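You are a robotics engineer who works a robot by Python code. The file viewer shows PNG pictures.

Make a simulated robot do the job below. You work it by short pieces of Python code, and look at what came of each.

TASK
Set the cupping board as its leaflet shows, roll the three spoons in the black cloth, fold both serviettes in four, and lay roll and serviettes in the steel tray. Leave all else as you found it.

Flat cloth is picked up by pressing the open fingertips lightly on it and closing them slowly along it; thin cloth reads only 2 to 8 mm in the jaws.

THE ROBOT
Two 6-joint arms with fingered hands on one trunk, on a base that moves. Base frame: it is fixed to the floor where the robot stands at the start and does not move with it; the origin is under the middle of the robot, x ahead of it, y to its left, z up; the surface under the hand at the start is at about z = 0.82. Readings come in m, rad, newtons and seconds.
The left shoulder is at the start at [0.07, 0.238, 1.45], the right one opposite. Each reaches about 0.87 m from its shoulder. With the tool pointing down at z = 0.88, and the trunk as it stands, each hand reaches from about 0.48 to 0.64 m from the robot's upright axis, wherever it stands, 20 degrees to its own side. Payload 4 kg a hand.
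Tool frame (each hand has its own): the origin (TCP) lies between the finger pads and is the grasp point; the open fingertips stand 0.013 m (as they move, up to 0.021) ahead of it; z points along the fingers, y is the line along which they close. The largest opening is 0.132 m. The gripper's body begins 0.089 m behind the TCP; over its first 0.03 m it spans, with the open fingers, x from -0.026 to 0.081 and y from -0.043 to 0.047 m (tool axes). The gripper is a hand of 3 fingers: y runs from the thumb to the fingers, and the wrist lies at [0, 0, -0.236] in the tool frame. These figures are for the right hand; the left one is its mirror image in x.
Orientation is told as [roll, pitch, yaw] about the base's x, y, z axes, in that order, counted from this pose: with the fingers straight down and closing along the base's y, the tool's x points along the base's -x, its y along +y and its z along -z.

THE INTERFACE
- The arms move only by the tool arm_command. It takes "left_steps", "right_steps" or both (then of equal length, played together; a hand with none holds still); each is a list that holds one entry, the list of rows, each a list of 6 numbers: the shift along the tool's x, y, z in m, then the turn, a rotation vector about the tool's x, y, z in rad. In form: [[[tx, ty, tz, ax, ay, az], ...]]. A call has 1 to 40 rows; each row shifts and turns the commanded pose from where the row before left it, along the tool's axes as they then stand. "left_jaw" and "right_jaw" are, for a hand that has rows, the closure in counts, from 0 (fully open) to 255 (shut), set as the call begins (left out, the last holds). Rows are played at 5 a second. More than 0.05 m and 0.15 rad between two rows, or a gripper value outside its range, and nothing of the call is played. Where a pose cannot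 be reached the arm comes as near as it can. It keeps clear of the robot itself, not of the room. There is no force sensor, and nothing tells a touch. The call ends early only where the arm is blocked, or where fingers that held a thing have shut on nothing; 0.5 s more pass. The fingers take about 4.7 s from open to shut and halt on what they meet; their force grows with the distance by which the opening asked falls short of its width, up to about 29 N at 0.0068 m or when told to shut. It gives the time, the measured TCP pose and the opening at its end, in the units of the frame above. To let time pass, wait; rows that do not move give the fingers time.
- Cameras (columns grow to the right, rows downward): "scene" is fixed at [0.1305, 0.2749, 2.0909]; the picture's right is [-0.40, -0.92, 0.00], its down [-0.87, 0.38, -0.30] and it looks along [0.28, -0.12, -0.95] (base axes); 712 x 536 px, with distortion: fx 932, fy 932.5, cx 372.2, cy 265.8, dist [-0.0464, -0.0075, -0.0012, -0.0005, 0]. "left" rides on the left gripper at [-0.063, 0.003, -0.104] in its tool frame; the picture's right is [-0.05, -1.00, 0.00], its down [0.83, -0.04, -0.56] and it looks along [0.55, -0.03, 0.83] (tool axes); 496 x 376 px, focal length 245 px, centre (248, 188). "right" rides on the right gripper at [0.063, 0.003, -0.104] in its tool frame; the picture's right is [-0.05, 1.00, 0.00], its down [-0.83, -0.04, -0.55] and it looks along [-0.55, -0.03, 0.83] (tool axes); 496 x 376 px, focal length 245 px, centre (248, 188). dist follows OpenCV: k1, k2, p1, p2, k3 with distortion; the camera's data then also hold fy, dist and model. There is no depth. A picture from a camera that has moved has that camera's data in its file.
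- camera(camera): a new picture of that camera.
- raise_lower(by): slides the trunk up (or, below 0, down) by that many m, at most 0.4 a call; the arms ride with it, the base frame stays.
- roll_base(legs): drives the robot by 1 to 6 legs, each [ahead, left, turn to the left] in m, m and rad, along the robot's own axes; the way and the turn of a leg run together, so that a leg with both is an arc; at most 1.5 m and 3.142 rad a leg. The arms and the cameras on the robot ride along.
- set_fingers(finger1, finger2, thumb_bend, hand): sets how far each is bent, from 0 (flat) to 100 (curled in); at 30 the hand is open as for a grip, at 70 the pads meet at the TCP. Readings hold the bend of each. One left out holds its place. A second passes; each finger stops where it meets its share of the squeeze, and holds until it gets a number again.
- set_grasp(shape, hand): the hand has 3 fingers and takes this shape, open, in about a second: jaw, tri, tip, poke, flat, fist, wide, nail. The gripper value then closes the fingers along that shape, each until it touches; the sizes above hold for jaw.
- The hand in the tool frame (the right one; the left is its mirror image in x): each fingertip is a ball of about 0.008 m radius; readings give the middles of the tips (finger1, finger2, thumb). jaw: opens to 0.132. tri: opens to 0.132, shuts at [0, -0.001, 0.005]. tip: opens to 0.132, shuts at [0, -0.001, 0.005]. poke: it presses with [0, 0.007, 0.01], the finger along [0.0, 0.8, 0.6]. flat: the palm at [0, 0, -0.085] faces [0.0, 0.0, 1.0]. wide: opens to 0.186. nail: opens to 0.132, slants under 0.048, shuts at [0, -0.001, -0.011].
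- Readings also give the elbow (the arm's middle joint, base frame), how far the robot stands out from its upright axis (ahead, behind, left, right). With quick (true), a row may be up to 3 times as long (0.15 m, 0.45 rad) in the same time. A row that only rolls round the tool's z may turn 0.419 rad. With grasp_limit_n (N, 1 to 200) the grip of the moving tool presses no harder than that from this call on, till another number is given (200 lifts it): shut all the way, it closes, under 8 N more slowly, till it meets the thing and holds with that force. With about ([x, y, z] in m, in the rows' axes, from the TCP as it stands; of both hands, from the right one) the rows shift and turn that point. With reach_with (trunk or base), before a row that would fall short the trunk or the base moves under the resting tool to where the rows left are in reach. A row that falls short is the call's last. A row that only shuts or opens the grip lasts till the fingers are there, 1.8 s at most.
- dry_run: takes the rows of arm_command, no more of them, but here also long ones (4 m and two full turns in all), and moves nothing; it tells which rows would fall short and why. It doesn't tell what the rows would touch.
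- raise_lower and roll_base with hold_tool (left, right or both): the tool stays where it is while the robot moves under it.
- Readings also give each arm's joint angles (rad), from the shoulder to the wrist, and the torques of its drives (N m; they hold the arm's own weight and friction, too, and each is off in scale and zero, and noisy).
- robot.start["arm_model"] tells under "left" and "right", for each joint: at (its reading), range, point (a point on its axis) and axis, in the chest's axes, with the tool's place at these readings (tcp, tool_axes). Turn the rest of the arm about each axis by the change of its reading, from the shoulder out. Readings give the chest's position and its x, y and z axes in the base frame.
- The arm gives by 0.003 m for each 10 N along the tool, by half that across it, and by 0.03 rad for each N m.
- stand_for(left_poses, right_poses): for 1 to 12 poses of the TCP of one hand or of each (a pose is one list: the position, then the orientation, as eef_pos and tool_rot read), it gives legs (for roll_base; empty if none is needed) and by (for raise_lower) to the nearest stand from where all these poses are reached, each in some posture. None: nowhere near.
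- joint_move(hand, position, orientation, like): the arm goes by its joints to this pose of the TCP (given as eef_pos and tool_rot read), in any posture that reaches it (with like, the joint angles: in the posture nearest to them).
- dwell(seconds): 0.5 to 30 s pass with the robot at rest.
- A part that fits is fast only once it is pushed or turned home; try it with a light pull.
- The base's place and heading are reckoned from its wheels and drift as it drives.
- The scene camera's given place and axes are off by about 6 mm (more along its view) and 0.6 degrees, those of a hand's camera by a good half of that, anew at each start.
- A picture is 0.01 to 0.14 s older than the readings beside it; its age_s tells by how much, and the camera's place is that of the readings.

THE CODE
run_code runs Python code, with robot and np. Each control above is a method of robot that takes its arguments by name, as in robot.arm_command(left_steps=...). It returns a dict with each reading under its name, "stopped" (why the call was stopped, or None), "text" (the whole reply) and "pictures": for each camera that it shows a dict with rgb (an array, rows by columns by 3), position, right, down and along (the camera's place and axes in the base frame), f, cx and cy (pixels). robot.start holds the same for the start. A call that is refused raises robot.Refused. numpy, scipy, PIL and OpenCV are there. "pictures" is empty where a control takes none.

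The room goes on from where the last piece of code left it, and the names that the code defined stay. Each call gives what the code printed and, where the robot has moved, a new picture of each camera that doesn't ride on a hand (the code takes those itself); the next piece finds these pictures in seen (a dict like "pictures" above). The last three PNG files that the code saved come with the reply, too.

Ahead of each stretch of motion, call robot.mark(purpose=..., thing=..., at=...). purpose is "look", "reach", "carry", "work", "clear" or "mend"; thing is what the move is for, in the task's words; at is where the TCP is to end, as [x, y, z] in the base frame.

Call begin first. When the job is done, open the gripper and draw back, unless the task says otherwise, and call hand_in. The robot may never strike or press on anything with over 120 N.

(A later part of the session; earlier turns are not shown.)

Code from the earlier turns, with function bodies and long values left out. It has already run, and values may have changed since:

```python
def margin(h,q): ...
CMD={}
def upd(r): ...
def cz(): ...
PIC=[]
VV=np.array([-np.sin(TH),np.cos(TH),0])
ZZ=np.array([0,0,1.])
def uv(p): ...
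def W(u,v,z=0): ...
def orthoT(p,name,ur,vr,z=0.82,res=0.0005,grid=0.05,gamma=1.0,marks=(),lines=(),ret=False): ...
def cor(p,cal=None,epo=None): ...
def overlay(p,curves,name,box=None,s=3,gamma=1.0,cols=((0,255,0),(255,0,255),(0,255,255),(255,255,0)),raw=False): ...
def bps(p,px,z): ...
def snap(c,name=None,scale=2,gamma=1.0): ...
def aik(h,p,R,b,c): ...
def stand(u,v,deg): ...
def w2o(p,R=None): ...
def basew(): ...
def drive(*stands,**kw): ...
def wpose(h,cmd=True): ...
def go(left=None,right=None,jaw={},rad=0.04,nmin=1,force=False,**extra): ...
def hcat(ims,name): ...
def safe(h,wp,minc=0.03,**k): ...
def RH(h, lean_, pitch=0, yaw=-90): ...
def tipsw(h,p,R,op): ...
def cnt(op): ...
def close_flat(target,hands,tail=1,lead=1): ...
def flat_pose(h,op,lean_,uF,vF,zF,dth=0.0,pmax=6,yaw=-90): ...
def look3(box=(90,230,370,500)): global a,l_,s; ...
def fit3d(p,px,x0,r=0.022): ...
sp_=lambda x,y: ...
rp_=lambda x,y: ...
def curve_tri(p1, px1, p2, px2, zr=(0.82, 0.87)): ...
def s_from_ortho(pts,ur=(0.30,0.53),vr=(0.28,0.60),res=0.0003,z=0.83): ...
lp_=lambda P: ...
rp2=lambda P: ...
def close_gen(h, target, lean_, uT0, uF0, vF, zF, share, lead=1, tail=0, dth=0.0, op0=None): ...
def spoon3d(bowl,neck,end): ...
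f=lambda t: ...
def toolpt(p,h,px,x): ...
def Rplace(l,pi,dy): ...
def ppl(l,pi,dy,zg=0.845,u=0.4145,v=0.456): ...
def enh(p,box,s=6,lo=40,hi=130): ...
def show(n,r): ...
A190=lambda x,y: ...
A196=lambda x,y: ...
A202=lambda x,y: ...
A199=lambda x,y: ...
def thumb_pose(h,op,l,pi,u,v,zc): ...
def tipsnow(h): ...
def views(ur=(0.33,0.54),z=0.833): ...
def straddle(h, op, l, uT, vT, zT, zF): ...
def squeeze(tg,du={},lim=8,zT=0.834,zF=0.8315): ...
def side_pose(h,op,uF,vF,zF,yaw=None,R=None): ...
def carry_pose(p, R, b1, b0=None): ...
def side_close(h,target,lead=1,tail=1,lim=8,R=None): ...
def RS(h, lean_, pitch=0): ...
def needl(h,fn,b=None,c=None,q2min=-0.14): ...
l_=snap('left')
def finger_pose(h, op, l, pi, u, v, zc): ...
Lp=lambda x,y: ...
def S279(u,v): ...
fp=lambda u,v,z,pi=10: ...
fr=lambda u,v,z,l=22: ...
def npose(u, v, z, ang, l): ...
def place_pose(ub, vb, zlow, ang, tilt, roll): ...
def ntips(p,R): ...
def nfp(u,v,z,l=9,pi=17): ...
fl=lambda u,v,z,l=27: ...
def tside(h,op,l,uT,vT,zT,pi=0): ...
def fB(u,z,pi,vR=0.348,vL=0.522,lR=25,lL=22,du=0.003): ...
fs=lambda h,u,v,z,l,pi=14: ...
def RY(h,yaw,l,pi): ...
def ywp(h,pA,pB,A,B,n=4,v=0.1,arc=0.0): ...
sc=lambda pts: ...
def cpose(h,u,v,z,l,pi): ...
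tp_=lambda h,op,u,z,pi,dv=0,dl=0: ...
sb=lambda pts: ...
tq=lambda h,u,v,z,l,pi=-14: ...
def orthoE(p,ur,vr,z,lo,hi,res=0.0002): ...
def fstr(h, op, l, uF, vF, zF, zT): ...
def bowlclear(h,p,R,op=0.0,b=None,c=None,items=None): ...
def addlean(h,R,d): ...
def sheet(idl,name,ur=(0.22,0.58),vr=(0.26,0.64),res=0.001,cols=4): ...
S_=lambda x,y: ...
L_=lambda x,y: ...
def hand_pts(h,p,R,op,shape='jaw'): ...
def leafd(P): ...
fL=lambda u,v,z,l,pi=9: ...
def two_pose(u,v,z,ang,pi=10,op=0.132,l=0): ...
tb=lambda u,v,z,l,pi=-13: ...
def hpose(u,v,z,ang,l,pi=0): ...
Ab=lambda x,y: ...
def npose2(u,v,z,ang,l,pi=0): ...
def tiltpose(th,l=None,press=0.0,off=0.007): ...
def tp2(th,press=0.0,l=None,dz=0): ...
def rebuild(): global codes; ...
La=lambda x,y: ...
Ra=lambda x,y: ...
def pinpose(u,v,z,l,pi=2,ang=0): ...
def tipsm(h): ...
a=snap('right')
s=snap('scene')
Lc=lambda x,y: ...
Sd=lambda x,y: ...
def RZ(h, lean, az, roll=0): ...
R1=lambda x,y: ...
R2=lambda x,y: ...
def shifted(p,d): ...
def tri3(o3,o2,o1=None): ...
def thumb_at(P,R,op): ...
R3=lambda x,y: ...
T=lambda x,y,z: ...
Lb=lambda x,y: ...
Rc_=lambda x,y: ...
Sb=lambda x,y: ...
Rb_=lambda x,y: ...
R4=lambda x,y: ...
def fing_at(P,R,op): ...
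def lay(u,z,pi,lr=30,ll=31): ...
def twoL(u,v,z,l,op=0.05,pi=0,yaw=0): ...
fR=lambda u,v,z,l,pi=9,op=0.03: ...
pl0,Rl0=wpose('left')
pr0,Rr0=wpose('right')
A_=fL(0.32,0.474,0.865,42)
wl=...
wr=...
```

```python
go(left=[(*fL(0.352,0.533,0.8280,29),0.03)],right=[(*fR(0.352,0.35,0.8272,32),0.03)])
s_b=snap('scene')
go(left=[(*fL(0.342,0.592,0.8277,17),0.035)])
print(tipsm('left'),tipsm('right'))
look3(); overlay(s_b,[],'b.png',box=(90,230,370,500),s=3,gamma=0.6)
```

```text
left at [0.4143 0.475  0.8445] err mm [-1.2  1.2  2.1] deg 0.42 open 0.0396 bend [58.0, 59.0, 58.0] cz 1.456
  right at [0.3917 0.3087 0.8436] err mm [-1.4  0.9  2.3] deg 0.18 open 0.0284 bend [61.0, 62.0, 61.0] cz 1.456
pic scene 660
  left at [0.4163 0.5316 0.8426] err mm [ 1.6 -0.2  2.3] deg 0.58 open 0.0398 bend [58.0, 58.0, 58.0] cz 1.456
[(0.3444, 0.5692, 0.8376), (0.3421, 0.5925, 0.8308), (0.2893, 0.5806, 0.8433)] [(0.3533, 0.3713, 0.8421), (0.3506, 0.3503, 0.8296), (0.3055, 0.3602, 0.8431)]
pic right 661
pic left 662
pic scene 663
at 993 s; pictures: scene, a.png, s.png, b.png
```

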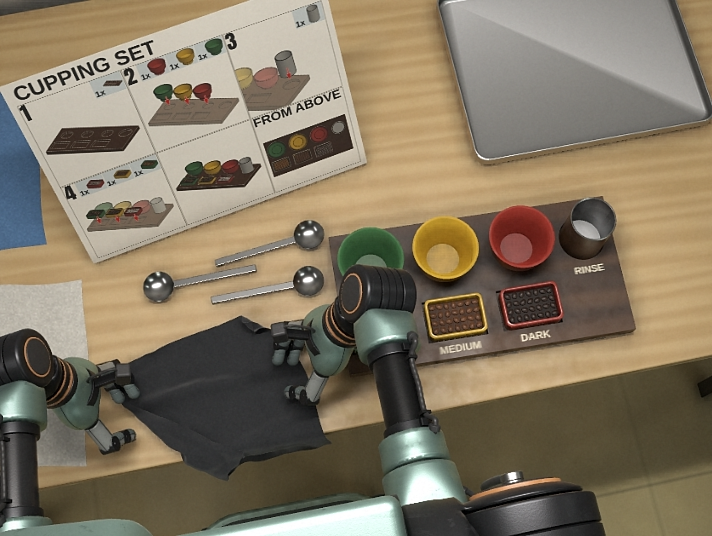

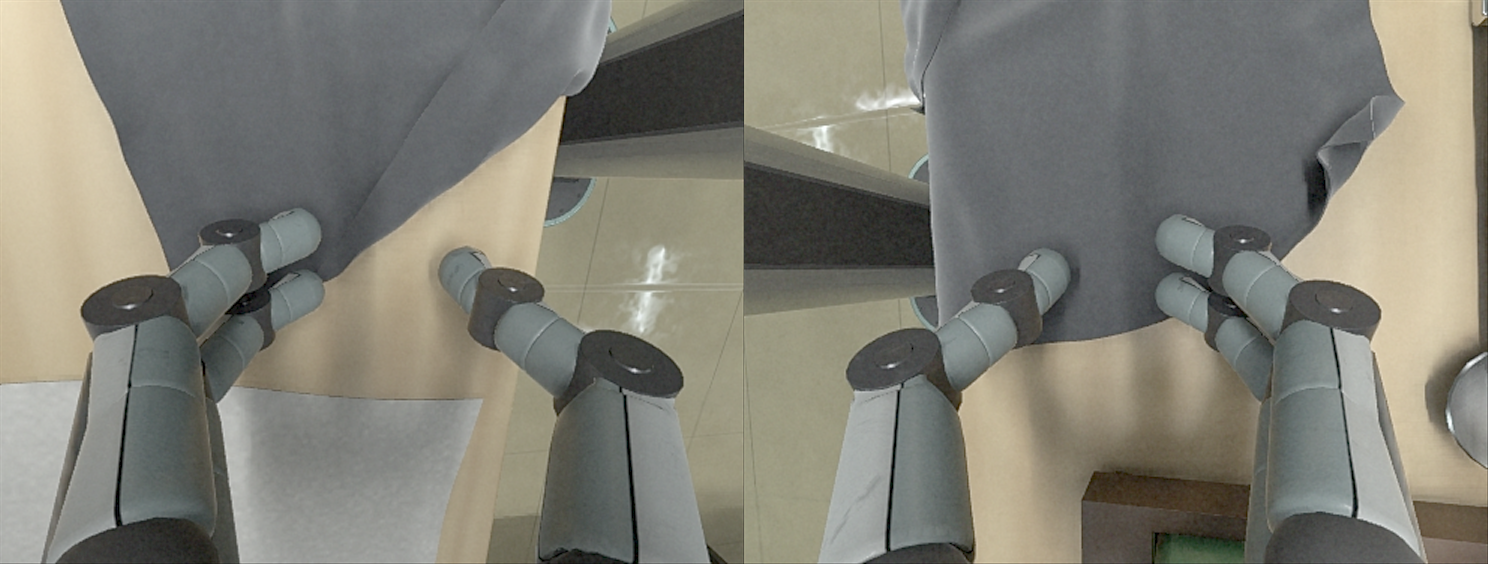

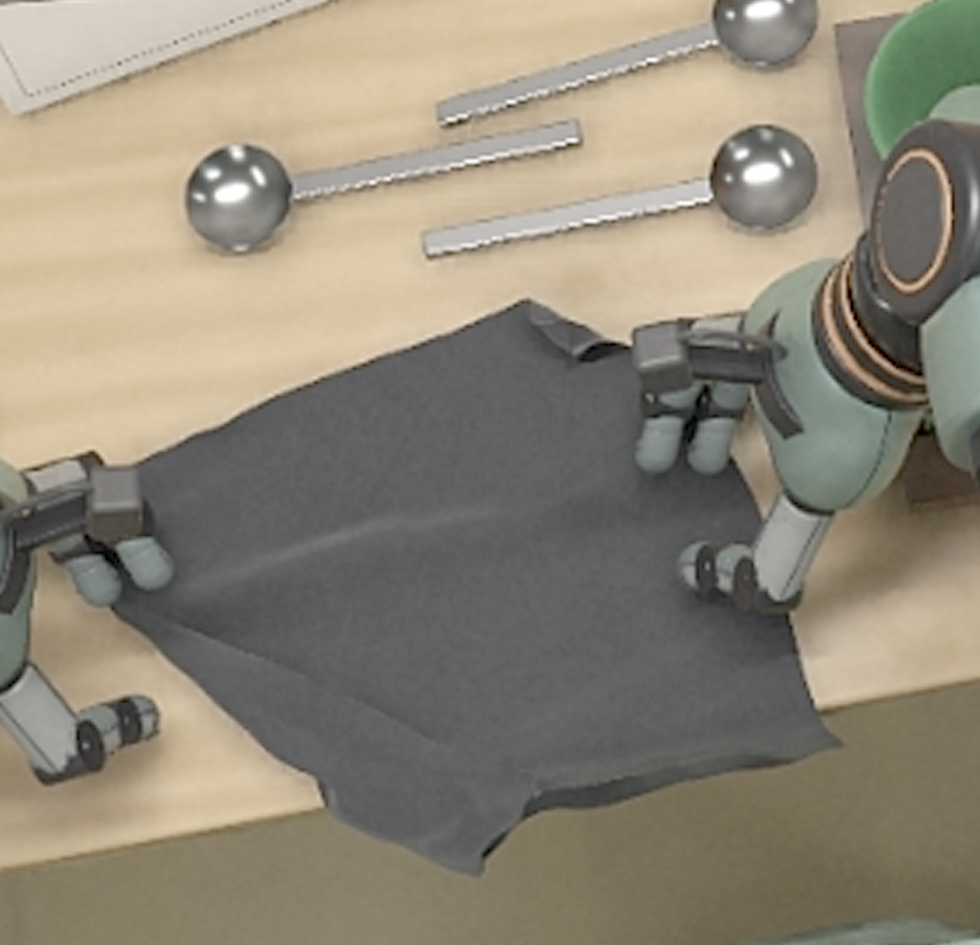

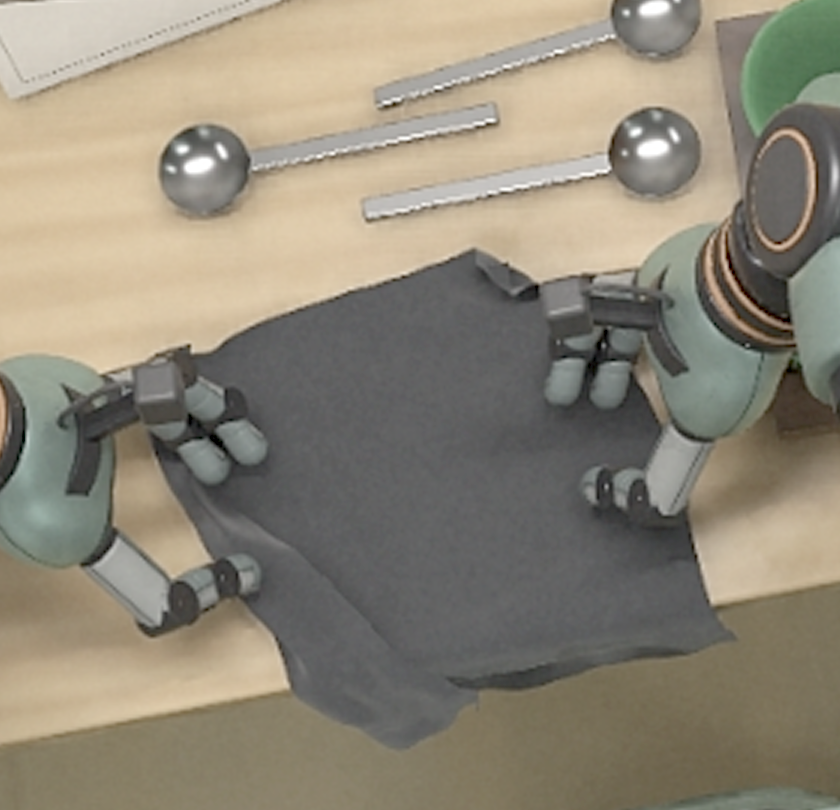

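```python
orthoT(cor(s),'b.png',(0.18,0.48),(0.26,0.66),z=0.823,res=0.0004,grid=0.02,gamma=0.45)
hcat([overlay(a,[],None,box=(80,0,170,110),s=7,gamma=0.42),overlay(l_,[],None,box=(300,0,430,110),s=7,gamma=0.42)],'a.png')
overlay(s,[],'c.png',box=(170,425,280,490),s=10,gamma=0.42)
```

```text
at 993 s; pictures: b.png, a.png, c.png
```

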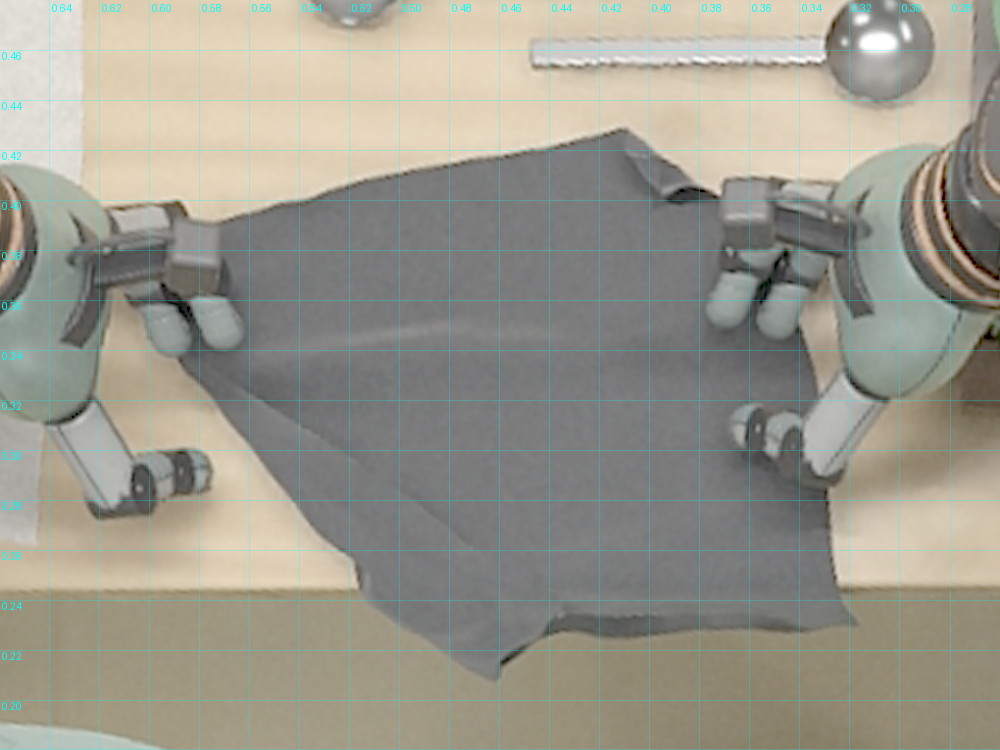

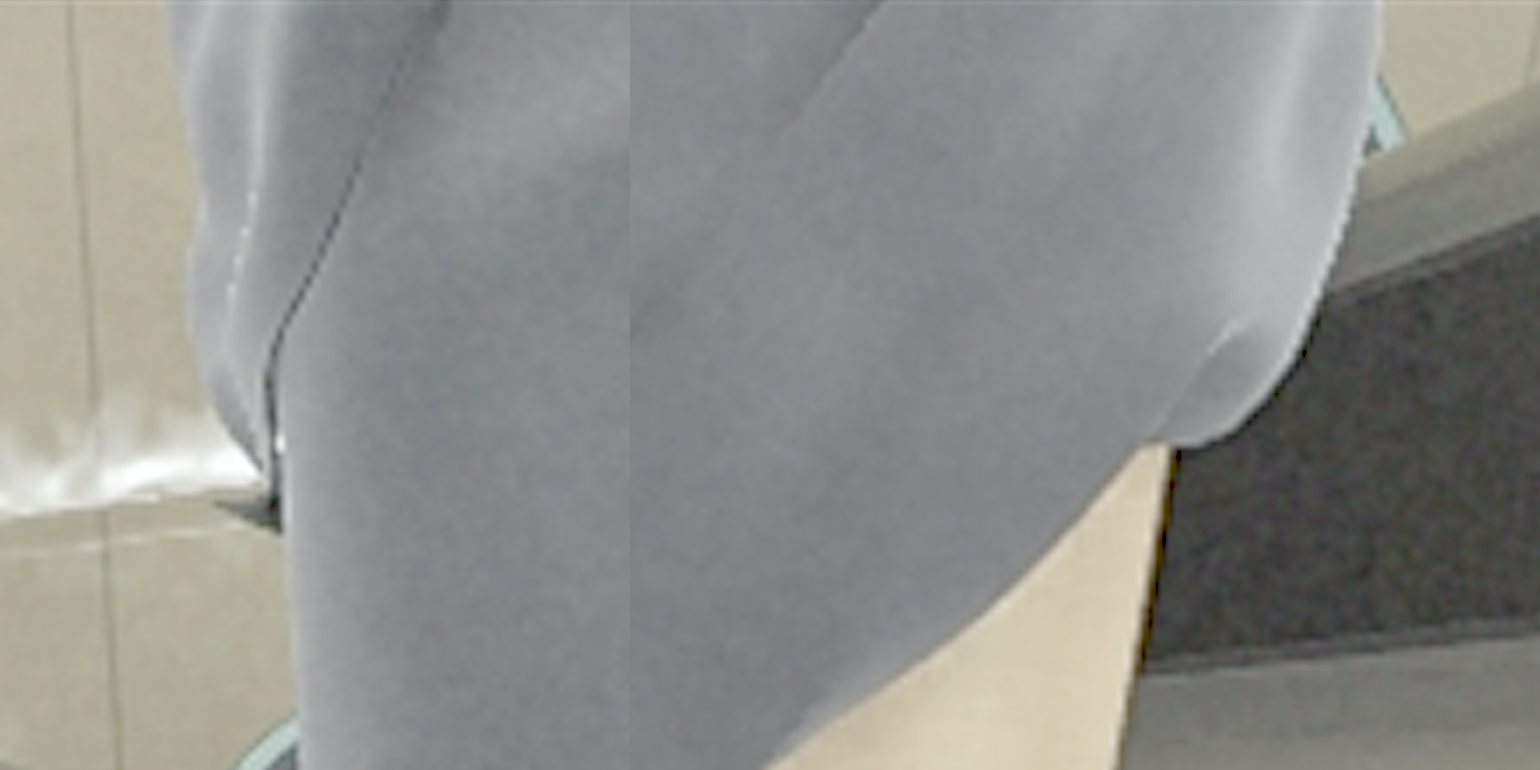

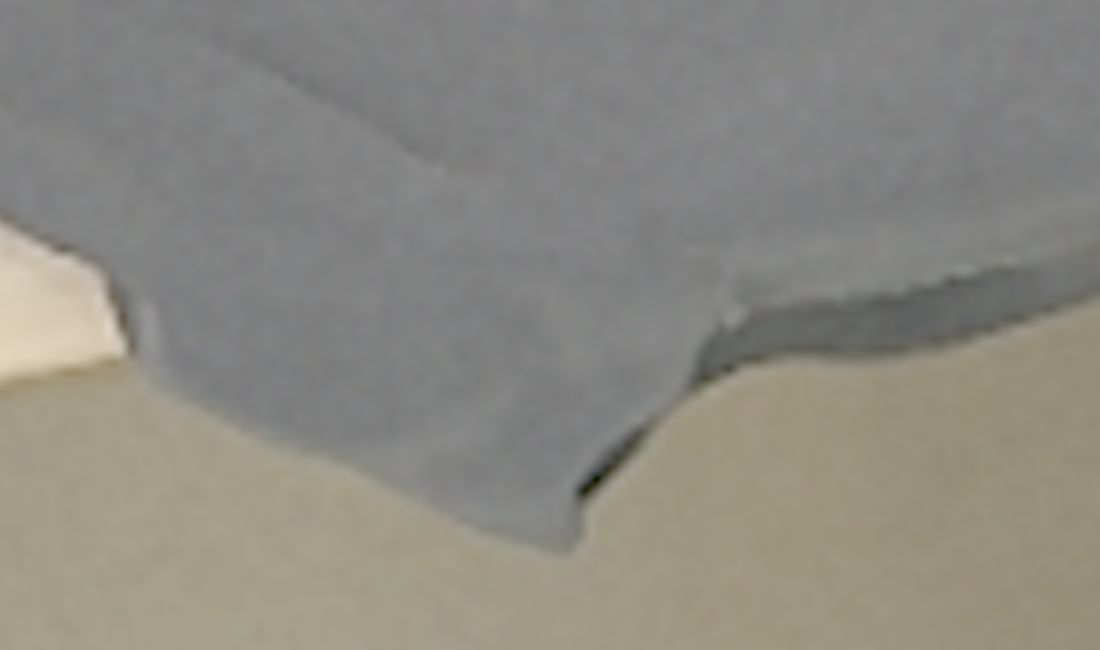

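```python
wl=[(*fL(0.343,0.592,0.838,17),0.04),(*fL(0.362,0.57,0.838,22),0.06),(*fL(0.362,0.57,0.8262,22),0.03)]
go(left=wl,rad=0.005)
go(left=[(*fL(0.413,0.549,0.8262,26),0.03)],right=[(*fR(0.355,0.336,0.8268,29),0.01)])
print(tipsm('left'),tipsm('right'))
look3()
orthoT(cor(s),'b.png',(0.18,0.48),(0.26,0.66),z=0.823,res=0.0004,grid=0.02,gamma=0.45)
```

```text
left at [0.4329 0.5079 0.8424] err mm [1.8 0.4 2.8] deg 0.77 open 0.0398 bend [58.0, 60.0, 58.0] cz 1.4561
  left at [0.4775 0.4822 0.8439] err mm [-0.7  3.1  3.7] deg 0.36 open 0.0403 bend [58.0, 58.0, 58.0] cz 1.456
  right at [0.3947 0.2979 0.8444] err mm [0.9 3.8 3.9] deg 0.77 open 0.0288 bend [61.0, 59.0, 61.0] cz 1.456
[(0.4131, 0.5304, 0.8408), (0.4122, 0.5523, 0.8296), (0.3578, 0.5414, 0.845)] [(0.3575, 0.3615, 0.8421), (0.3578, 0.3398, 0.8302), (0.3099, 0.3499, 0.8433)]
pic right 664
pic left 665
pic scene 666
at 998 s; pictures: scene, a.png, s.png, b.png
```

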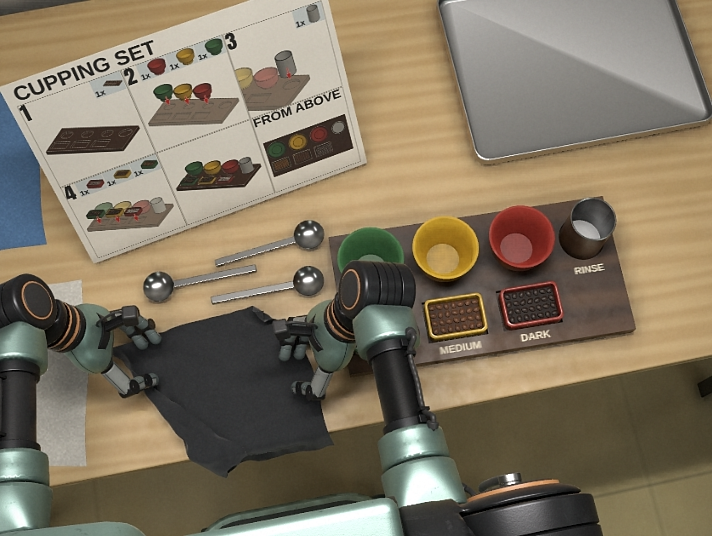

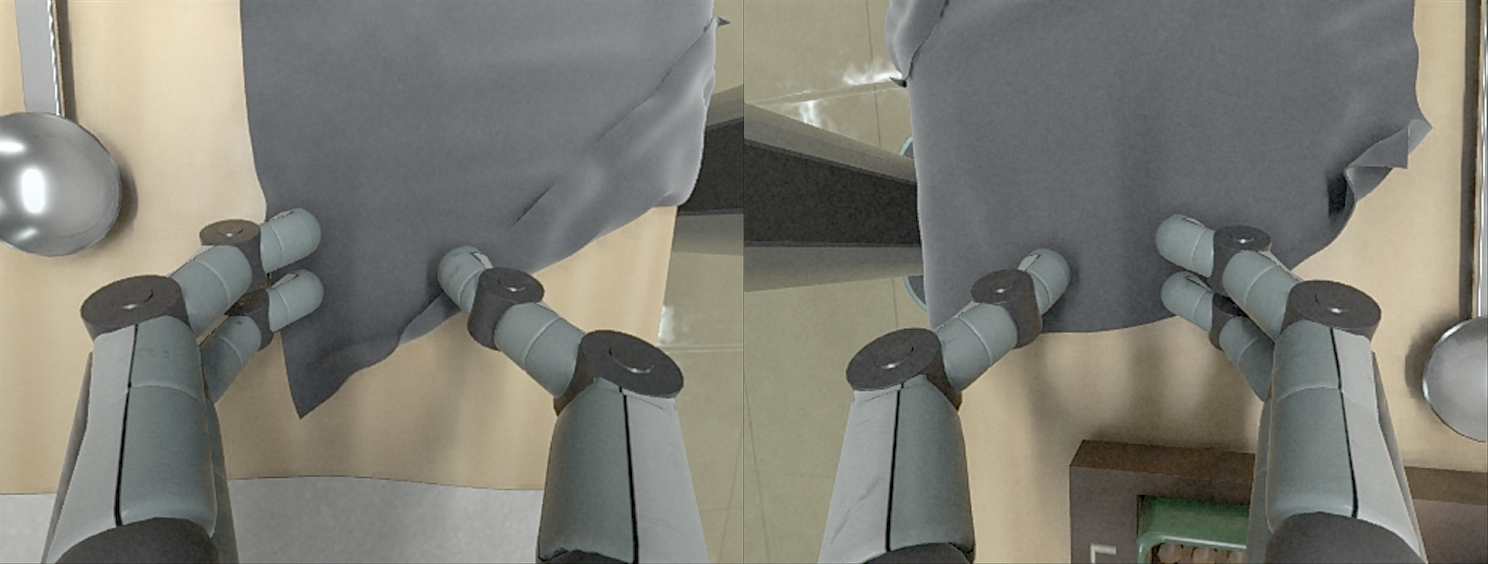

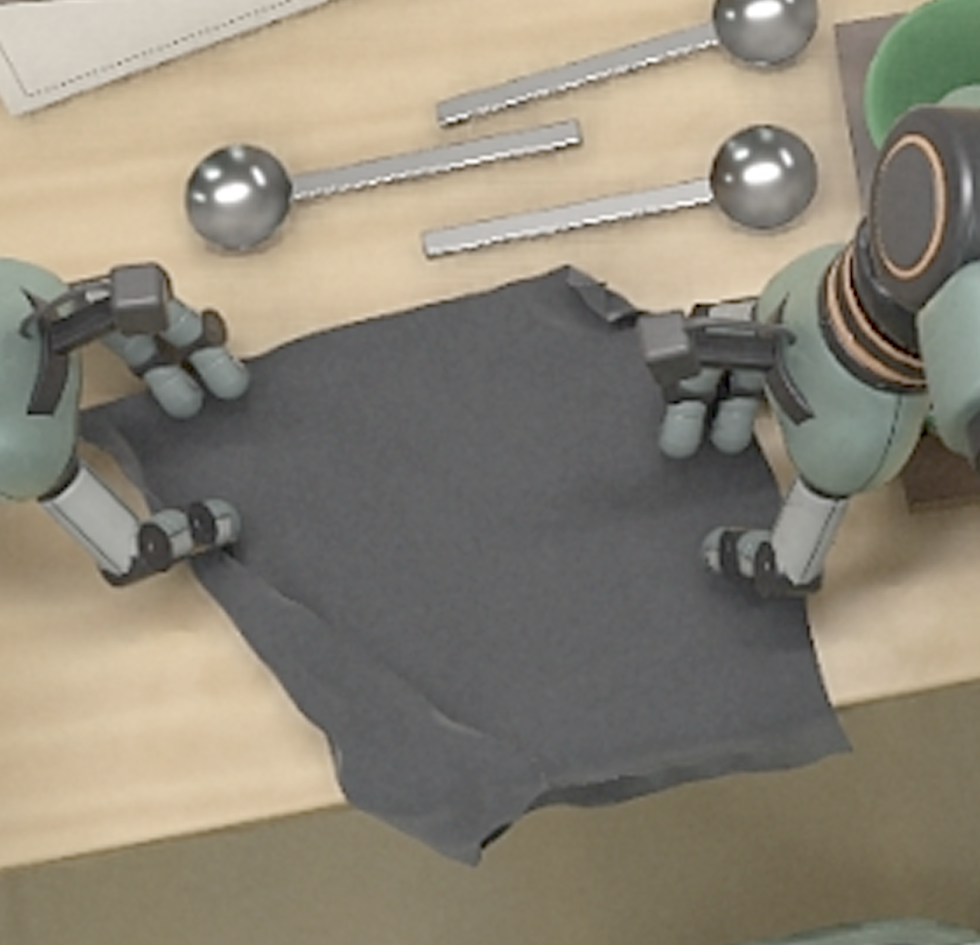

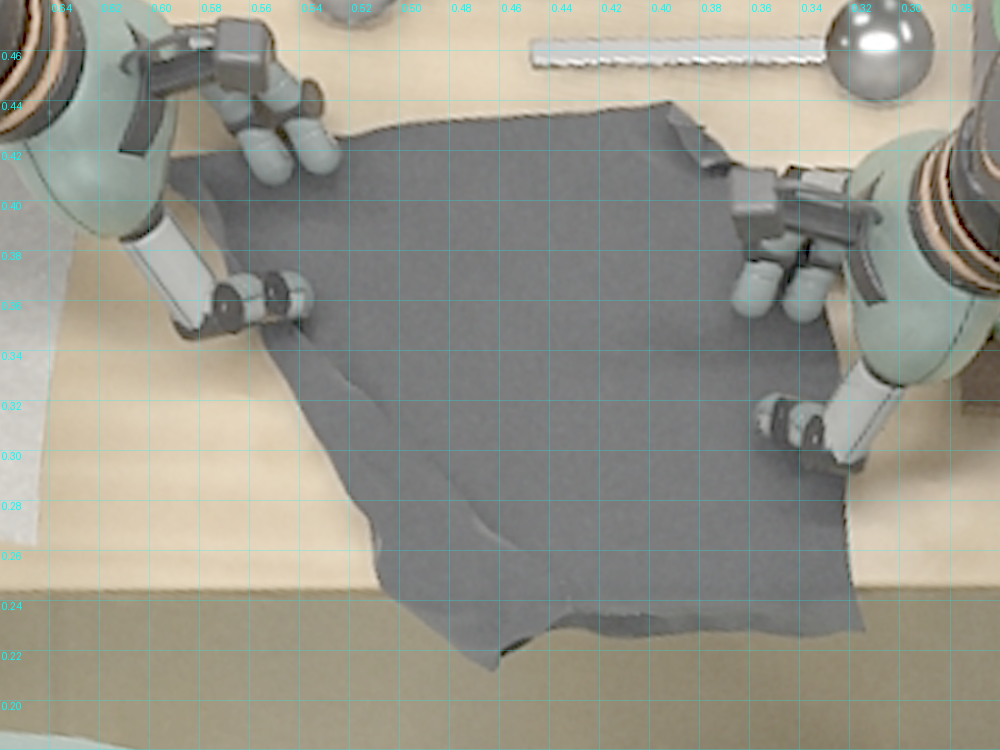

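```python
print(needl('left',lambda l:fL(0.263,0.447,0.83,l)),needl('right',lambda l:fR(0.268,0.333,0.83,l)))
wr=[(*fR(0.355,0.336,0.842,30),0.04),(*fR(0.268,0.333,0.842,32),0.09),(*fR(0.268,0.333,0.8262,31),0.03)]
go(right=wr,rad=0.006)
wl=[(*fL(0.413,0.549,0.845,27),0.05),(*fL(0.275,0.452,0.85,50),0.12),(*fL(0.266,0.447,0.838,50),0.05),(*fL(0.266,0.447,0.8280,50),0.03)]
go(left=wl,rad=0.008)
print(tipsm('left'),tipsm('right'))
look3()
```

```text
48.0 26.0
  right at [0.3093 0.3058 0.8428] err mm [1.9 0.8 2.7] deg 0.46 open 0.0284 bend [61.0, 62.0, 61.0] cz 1.4561
  left at [0.3174 0.4087 0.846 ] err mm [-0.2  1.6  1.4] deg 0.39 open 0.0405 bend [58.0, 58.0, 58.0] cz 1.456
[(0.268, 0.4332, 0.8479), (0.2657, 0.4485, 0.8288), (0.212, 0.4417, 0.8483)] [(0.2709, 0.3549, 0.8415), (0.2672, 0.3337, 0.8298), (0.2232, 0.3437, 0.8426)]
pic right 667
pic left 668
pic scene 669
at 1003 s; pictures: scene, a.png, s.png
```

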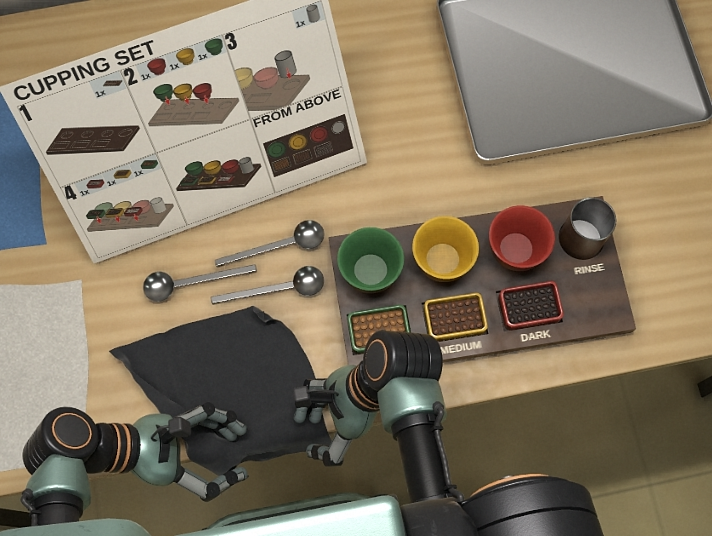

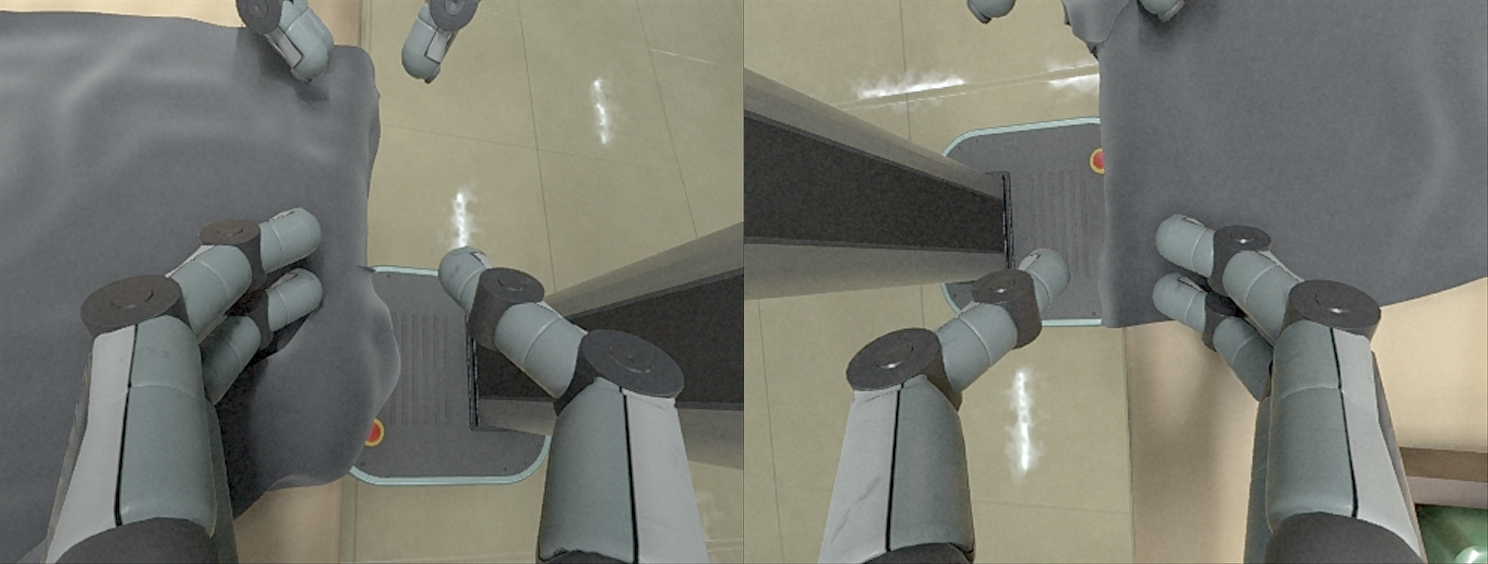

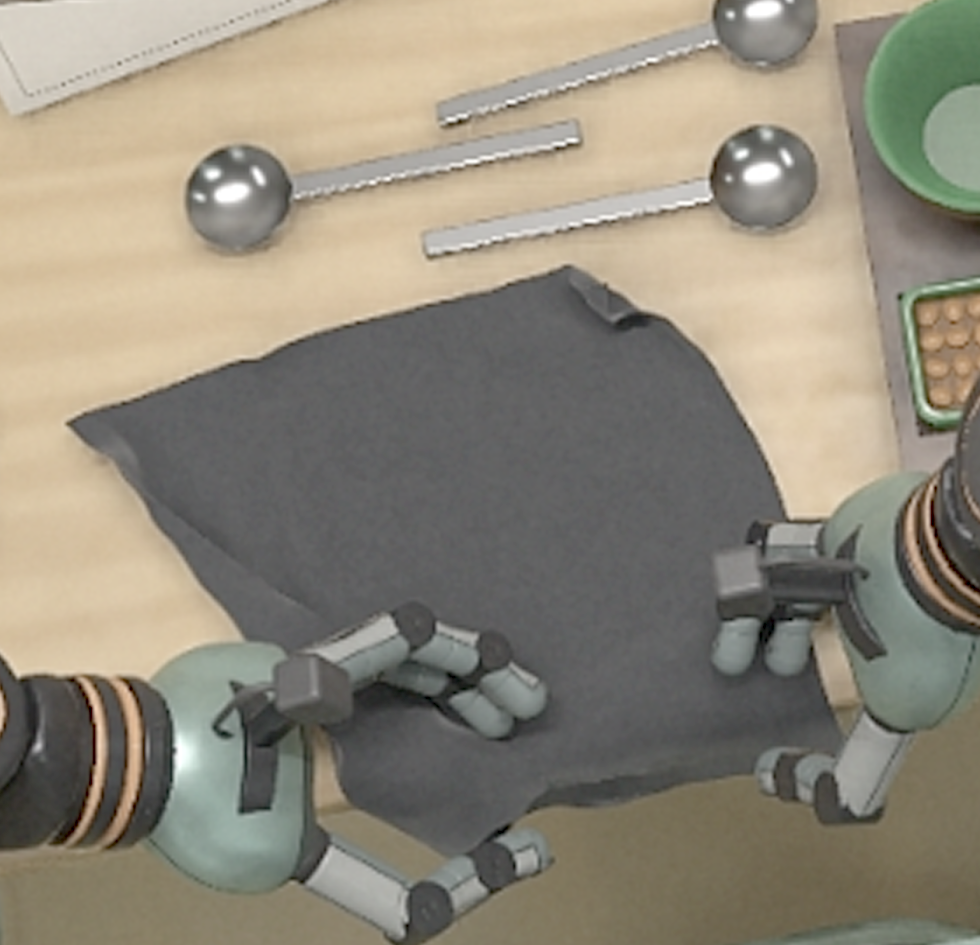

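```python
go(left=[(*fL(0.264,0.50,0.8283,37),0.04),(*fL(0.262,0.545,0.8283,27),0.04)])
print(tipsm('left'),tipsm('right'))
look3()
```

```text
left at [0.3286 0.5019 0.8445] err mm [0.  1.9 2. ] deg 0.55 open 0.0405 bend [58.0, 57.0, 58.0] cz 1.456
[(0.2631, 0.5256, 0.8418), (0.263, 0.5465, 0.83), (0.2076, 0.5364, 0.8455)] [(0.2699, 0.3548, 0.8418), (0.2674, 0.3341, 0.8296), (0.2222, 0.3436, 0.8428)]
pic right 670
pic left 671
pic scene 672
at 1006 s; pictures: scene, a.png, s.png
```

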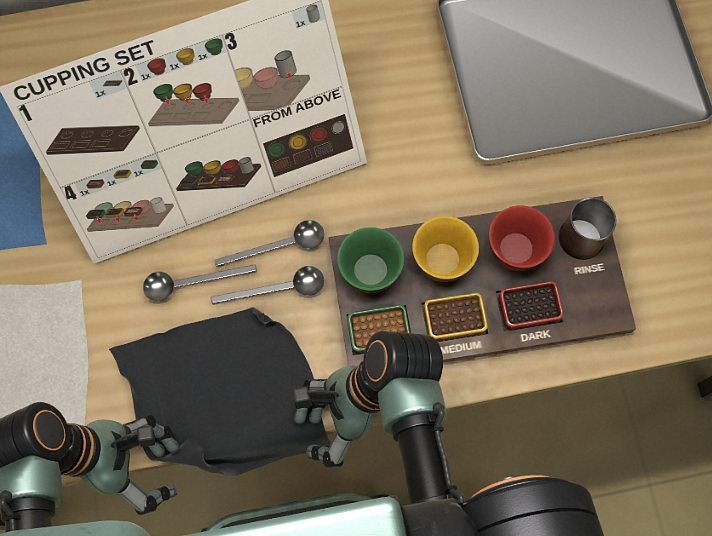

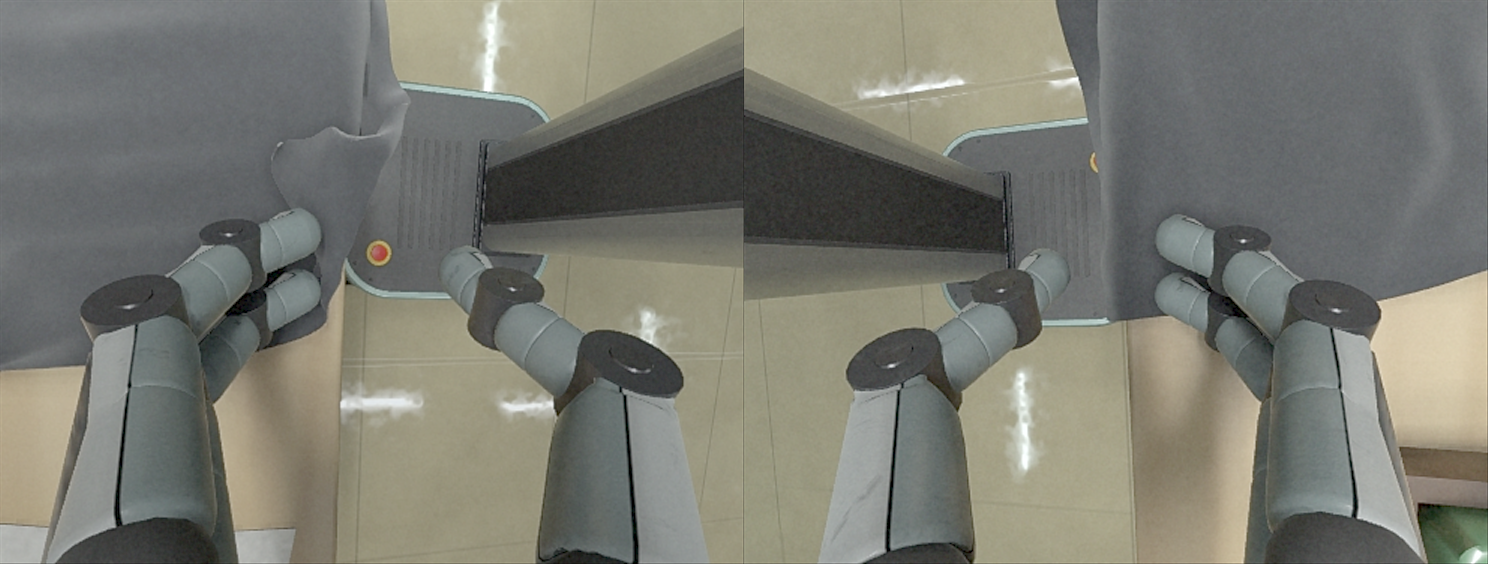

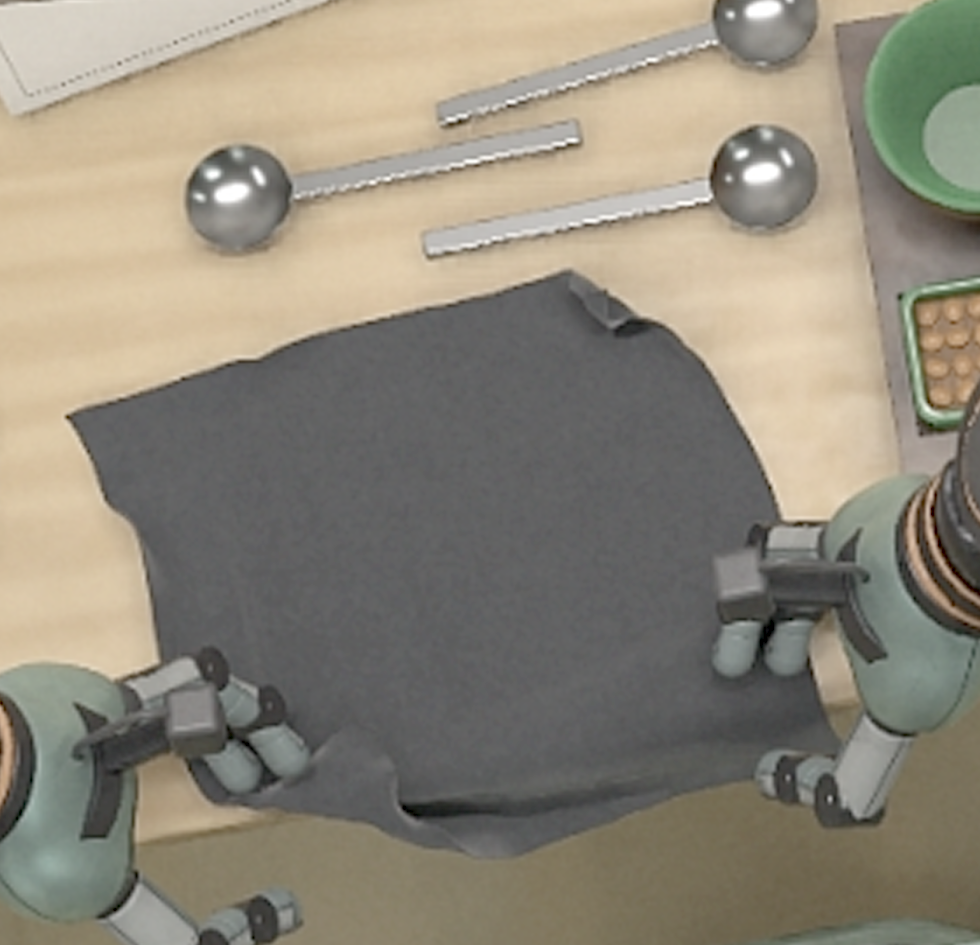

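```python
robot.mark(purpose='clear',thing='black cloth',at=[float(x) for x in w2o(W(0.33,0.31,0.93))])
wl=[(*fL(0.264,0.552,0.85,27),0.05),(W(0.30,0.56,0.97),RH('left',28,0),0.14)]
wr=[(*fR(0.268,0.333,0.85,31),0.05),(W(0.35,0.30,0.94),RH('right',18,0),0.14)]
safe('right',wr,op=0.03,rad=0.01); safe('left',wl,op=0.04,rad=0.01)
go(left=wl,right=wr,rad=0.01)
s_c=snap('scene'); orthoT(cor(s_c),'b.png',(0.20,0.56),(0.26,0.66),z=0.823,res=0.0004,grid=0.02,gamma=0.45)
bL=stand(0.02,0.672,0)
for P_ in ((0.493,0.470,0.8268,0,0),(0.338,0.486,0.84,11,0),(0.461,0.358,0.827,0,0),(0.523,0.343,0.827,8,0),(0.341,0.462,0.84,6,0)):
    q=aik('right',*npose(*P_),bL,cz()); print(P_,q.round(2),margin('right',q).min().round(2))
```

```text
right rows 8 margin 0.04 leaflet (0.22, 'f1', [0.35, 0.3])
left rows 8 margin 0.10 leaflet (0.222, 'f1', [0.237, 0.539])
  left at [0.3962 0.5152 0.9696] err mm [ 0.5  2.6 -0.4] deg 0.33 open 0.0405 bend [58.0, 58.0, 58.0] cz 1.4559
  right at [0.4029 0.2482 0.9383] err mm [ 0.4  0.3 -1.7] deg 0.25 open 0.0286 bend [61.0, 61.0, 61.0] cz 1.4559
pic scene 673
(0.493, 0.47, 0.8268, 0, 0) [ 0.23 -0.07  0.    1.11 -0.07 -1.34  0.03] 0.1
(0.338, 0.486, 0.84, 11, 0) [-0.28 -0.17  0.    1.69 -0.16 -1.41 -0.21] 0.01
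(0.461, 0.358, 0.827, 0, 0) [ 0.12  0.17  0.    1.23  0.17 -1.36 -0.06] 0.34
(0.523, 0.343, 0.827, 8, 0) [ 0.37  0.17  0.    0.89  0.17 -1.27 -0.25] 0.34
(0.341, 0.462, 0.84, 6, 0) [-0.27 -0.09  0.    1.7  -0.09 -1.42 -0.12] 0.09
at 1008 s; pictures: scene, b.png
```

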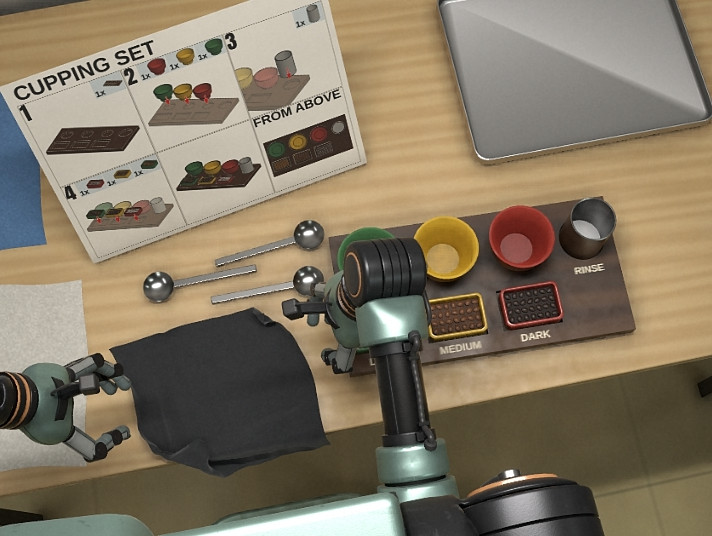

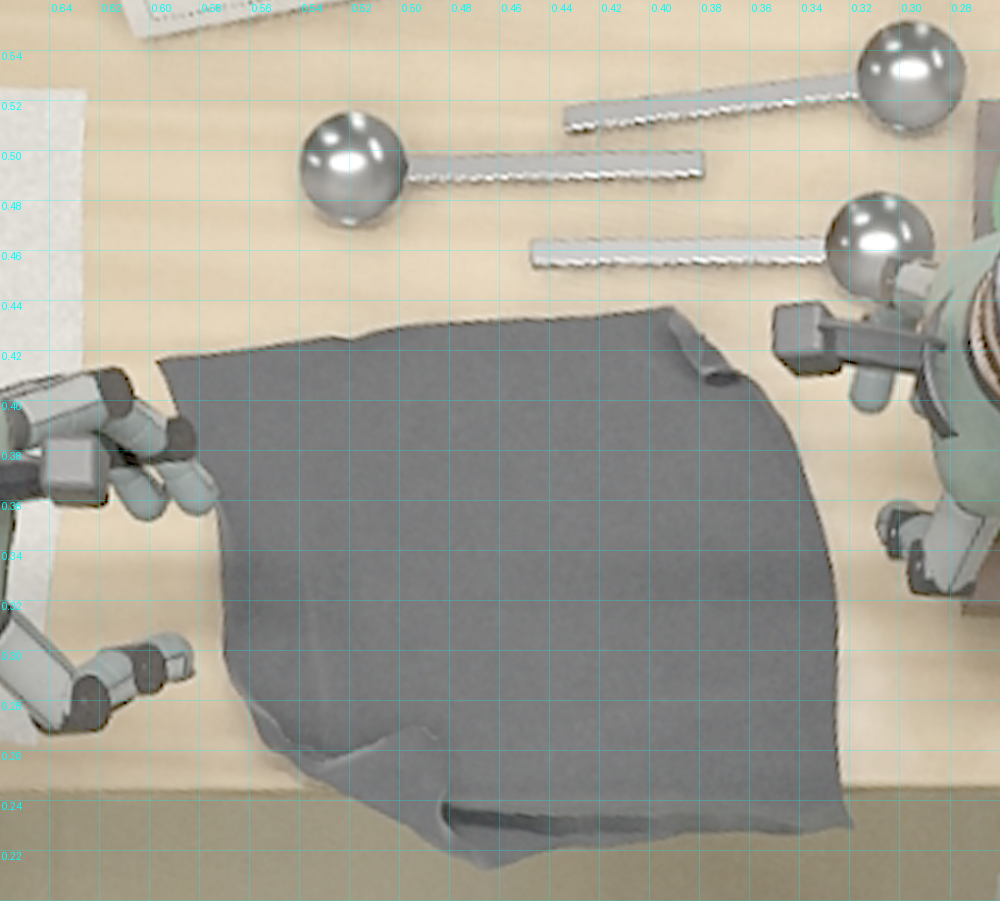

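```python
# base outline from hand pictures
p=PIC[651]
for px in [(750,62),(930,80),(985,130),(990,280),(950,318),(750,338)]:
    print([uv(bps(p,np.array([[(px[0]-744)/1.5,px[1]/1.5]]),z)[0]).round(3).tolist() for z in (0.2,0.3)])
print(uv(basew()))
```

```text
[[-0.134, 0.654], [-0.094, 0.614]]
[[0.116, 0.655], [0.123, 0.615]]
[[0.203, 0.575], [0.199, 0.545]]
[[0.191, 0.292], [0.189, 0.299]]
[[0.115, 0.225], [0.122, 0.241]]
[[-0.182, 0.225], [-0.135, 0.241]]
[-0.0268  0.4322]
at 1008 s; pictures: none, as the robot has not moved
```

```python
bL=stand(0.02,0.692,0)
robot.mark(purpose='reach',thing='spoon 3',at=[float(x) for x in w2o(npose(0.494,0.470,0.8268,0,0)[0])])
drive(bL)
r=upd(robot.set_grasp(shape='nail',hand='right')); CMD.pop('right',None)
wp=[(*npose(0.47,0.485,0.89,0,4),0.04),(*npose(0.492,0.471,0.862,0,1),0.03)]
print([round(leafd(hand_pts('right',*w[:2],o,'nail'))-0.011,3) for w,o in zip(wp,(0.06,0.024))],uv(wpose('right')[0]))
go(right=wp,jaw={'right':211},nmin=18,grasp_limit_n=8,rad=0.01)
look3(); print(tipsm('right'))
orthoT(cor(a),'b.png',(0.43,0.56),(0.38,0.58),z=0.829,res=0.0002,grid=0.01,gamma=0.5)
```

```text
legs [[0.047 0.26  0.002]] stopped None now [0.0227 0.6936] deg 0.1 ep 30 t 1010.8
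[np.float64(0.053), np.float64(0.038)] [0.3945 0.5631]
  right at [0.5711 0.3942 0.8515] err mm [0.6 0.6 0.5] deg 0.23 open 0.0235 bend [69.0, 68.0, 52.0] cz 1.4559
pic right 674
pic left 675
pic scene 676
[(0.5127, 0.4842, 0.8619), (0.513, 0.4593, 0.8626), (0.4713, 0.4713, 0.8634)]
at 1017 s; pictures: scene, a.png, s.png, b.png
```

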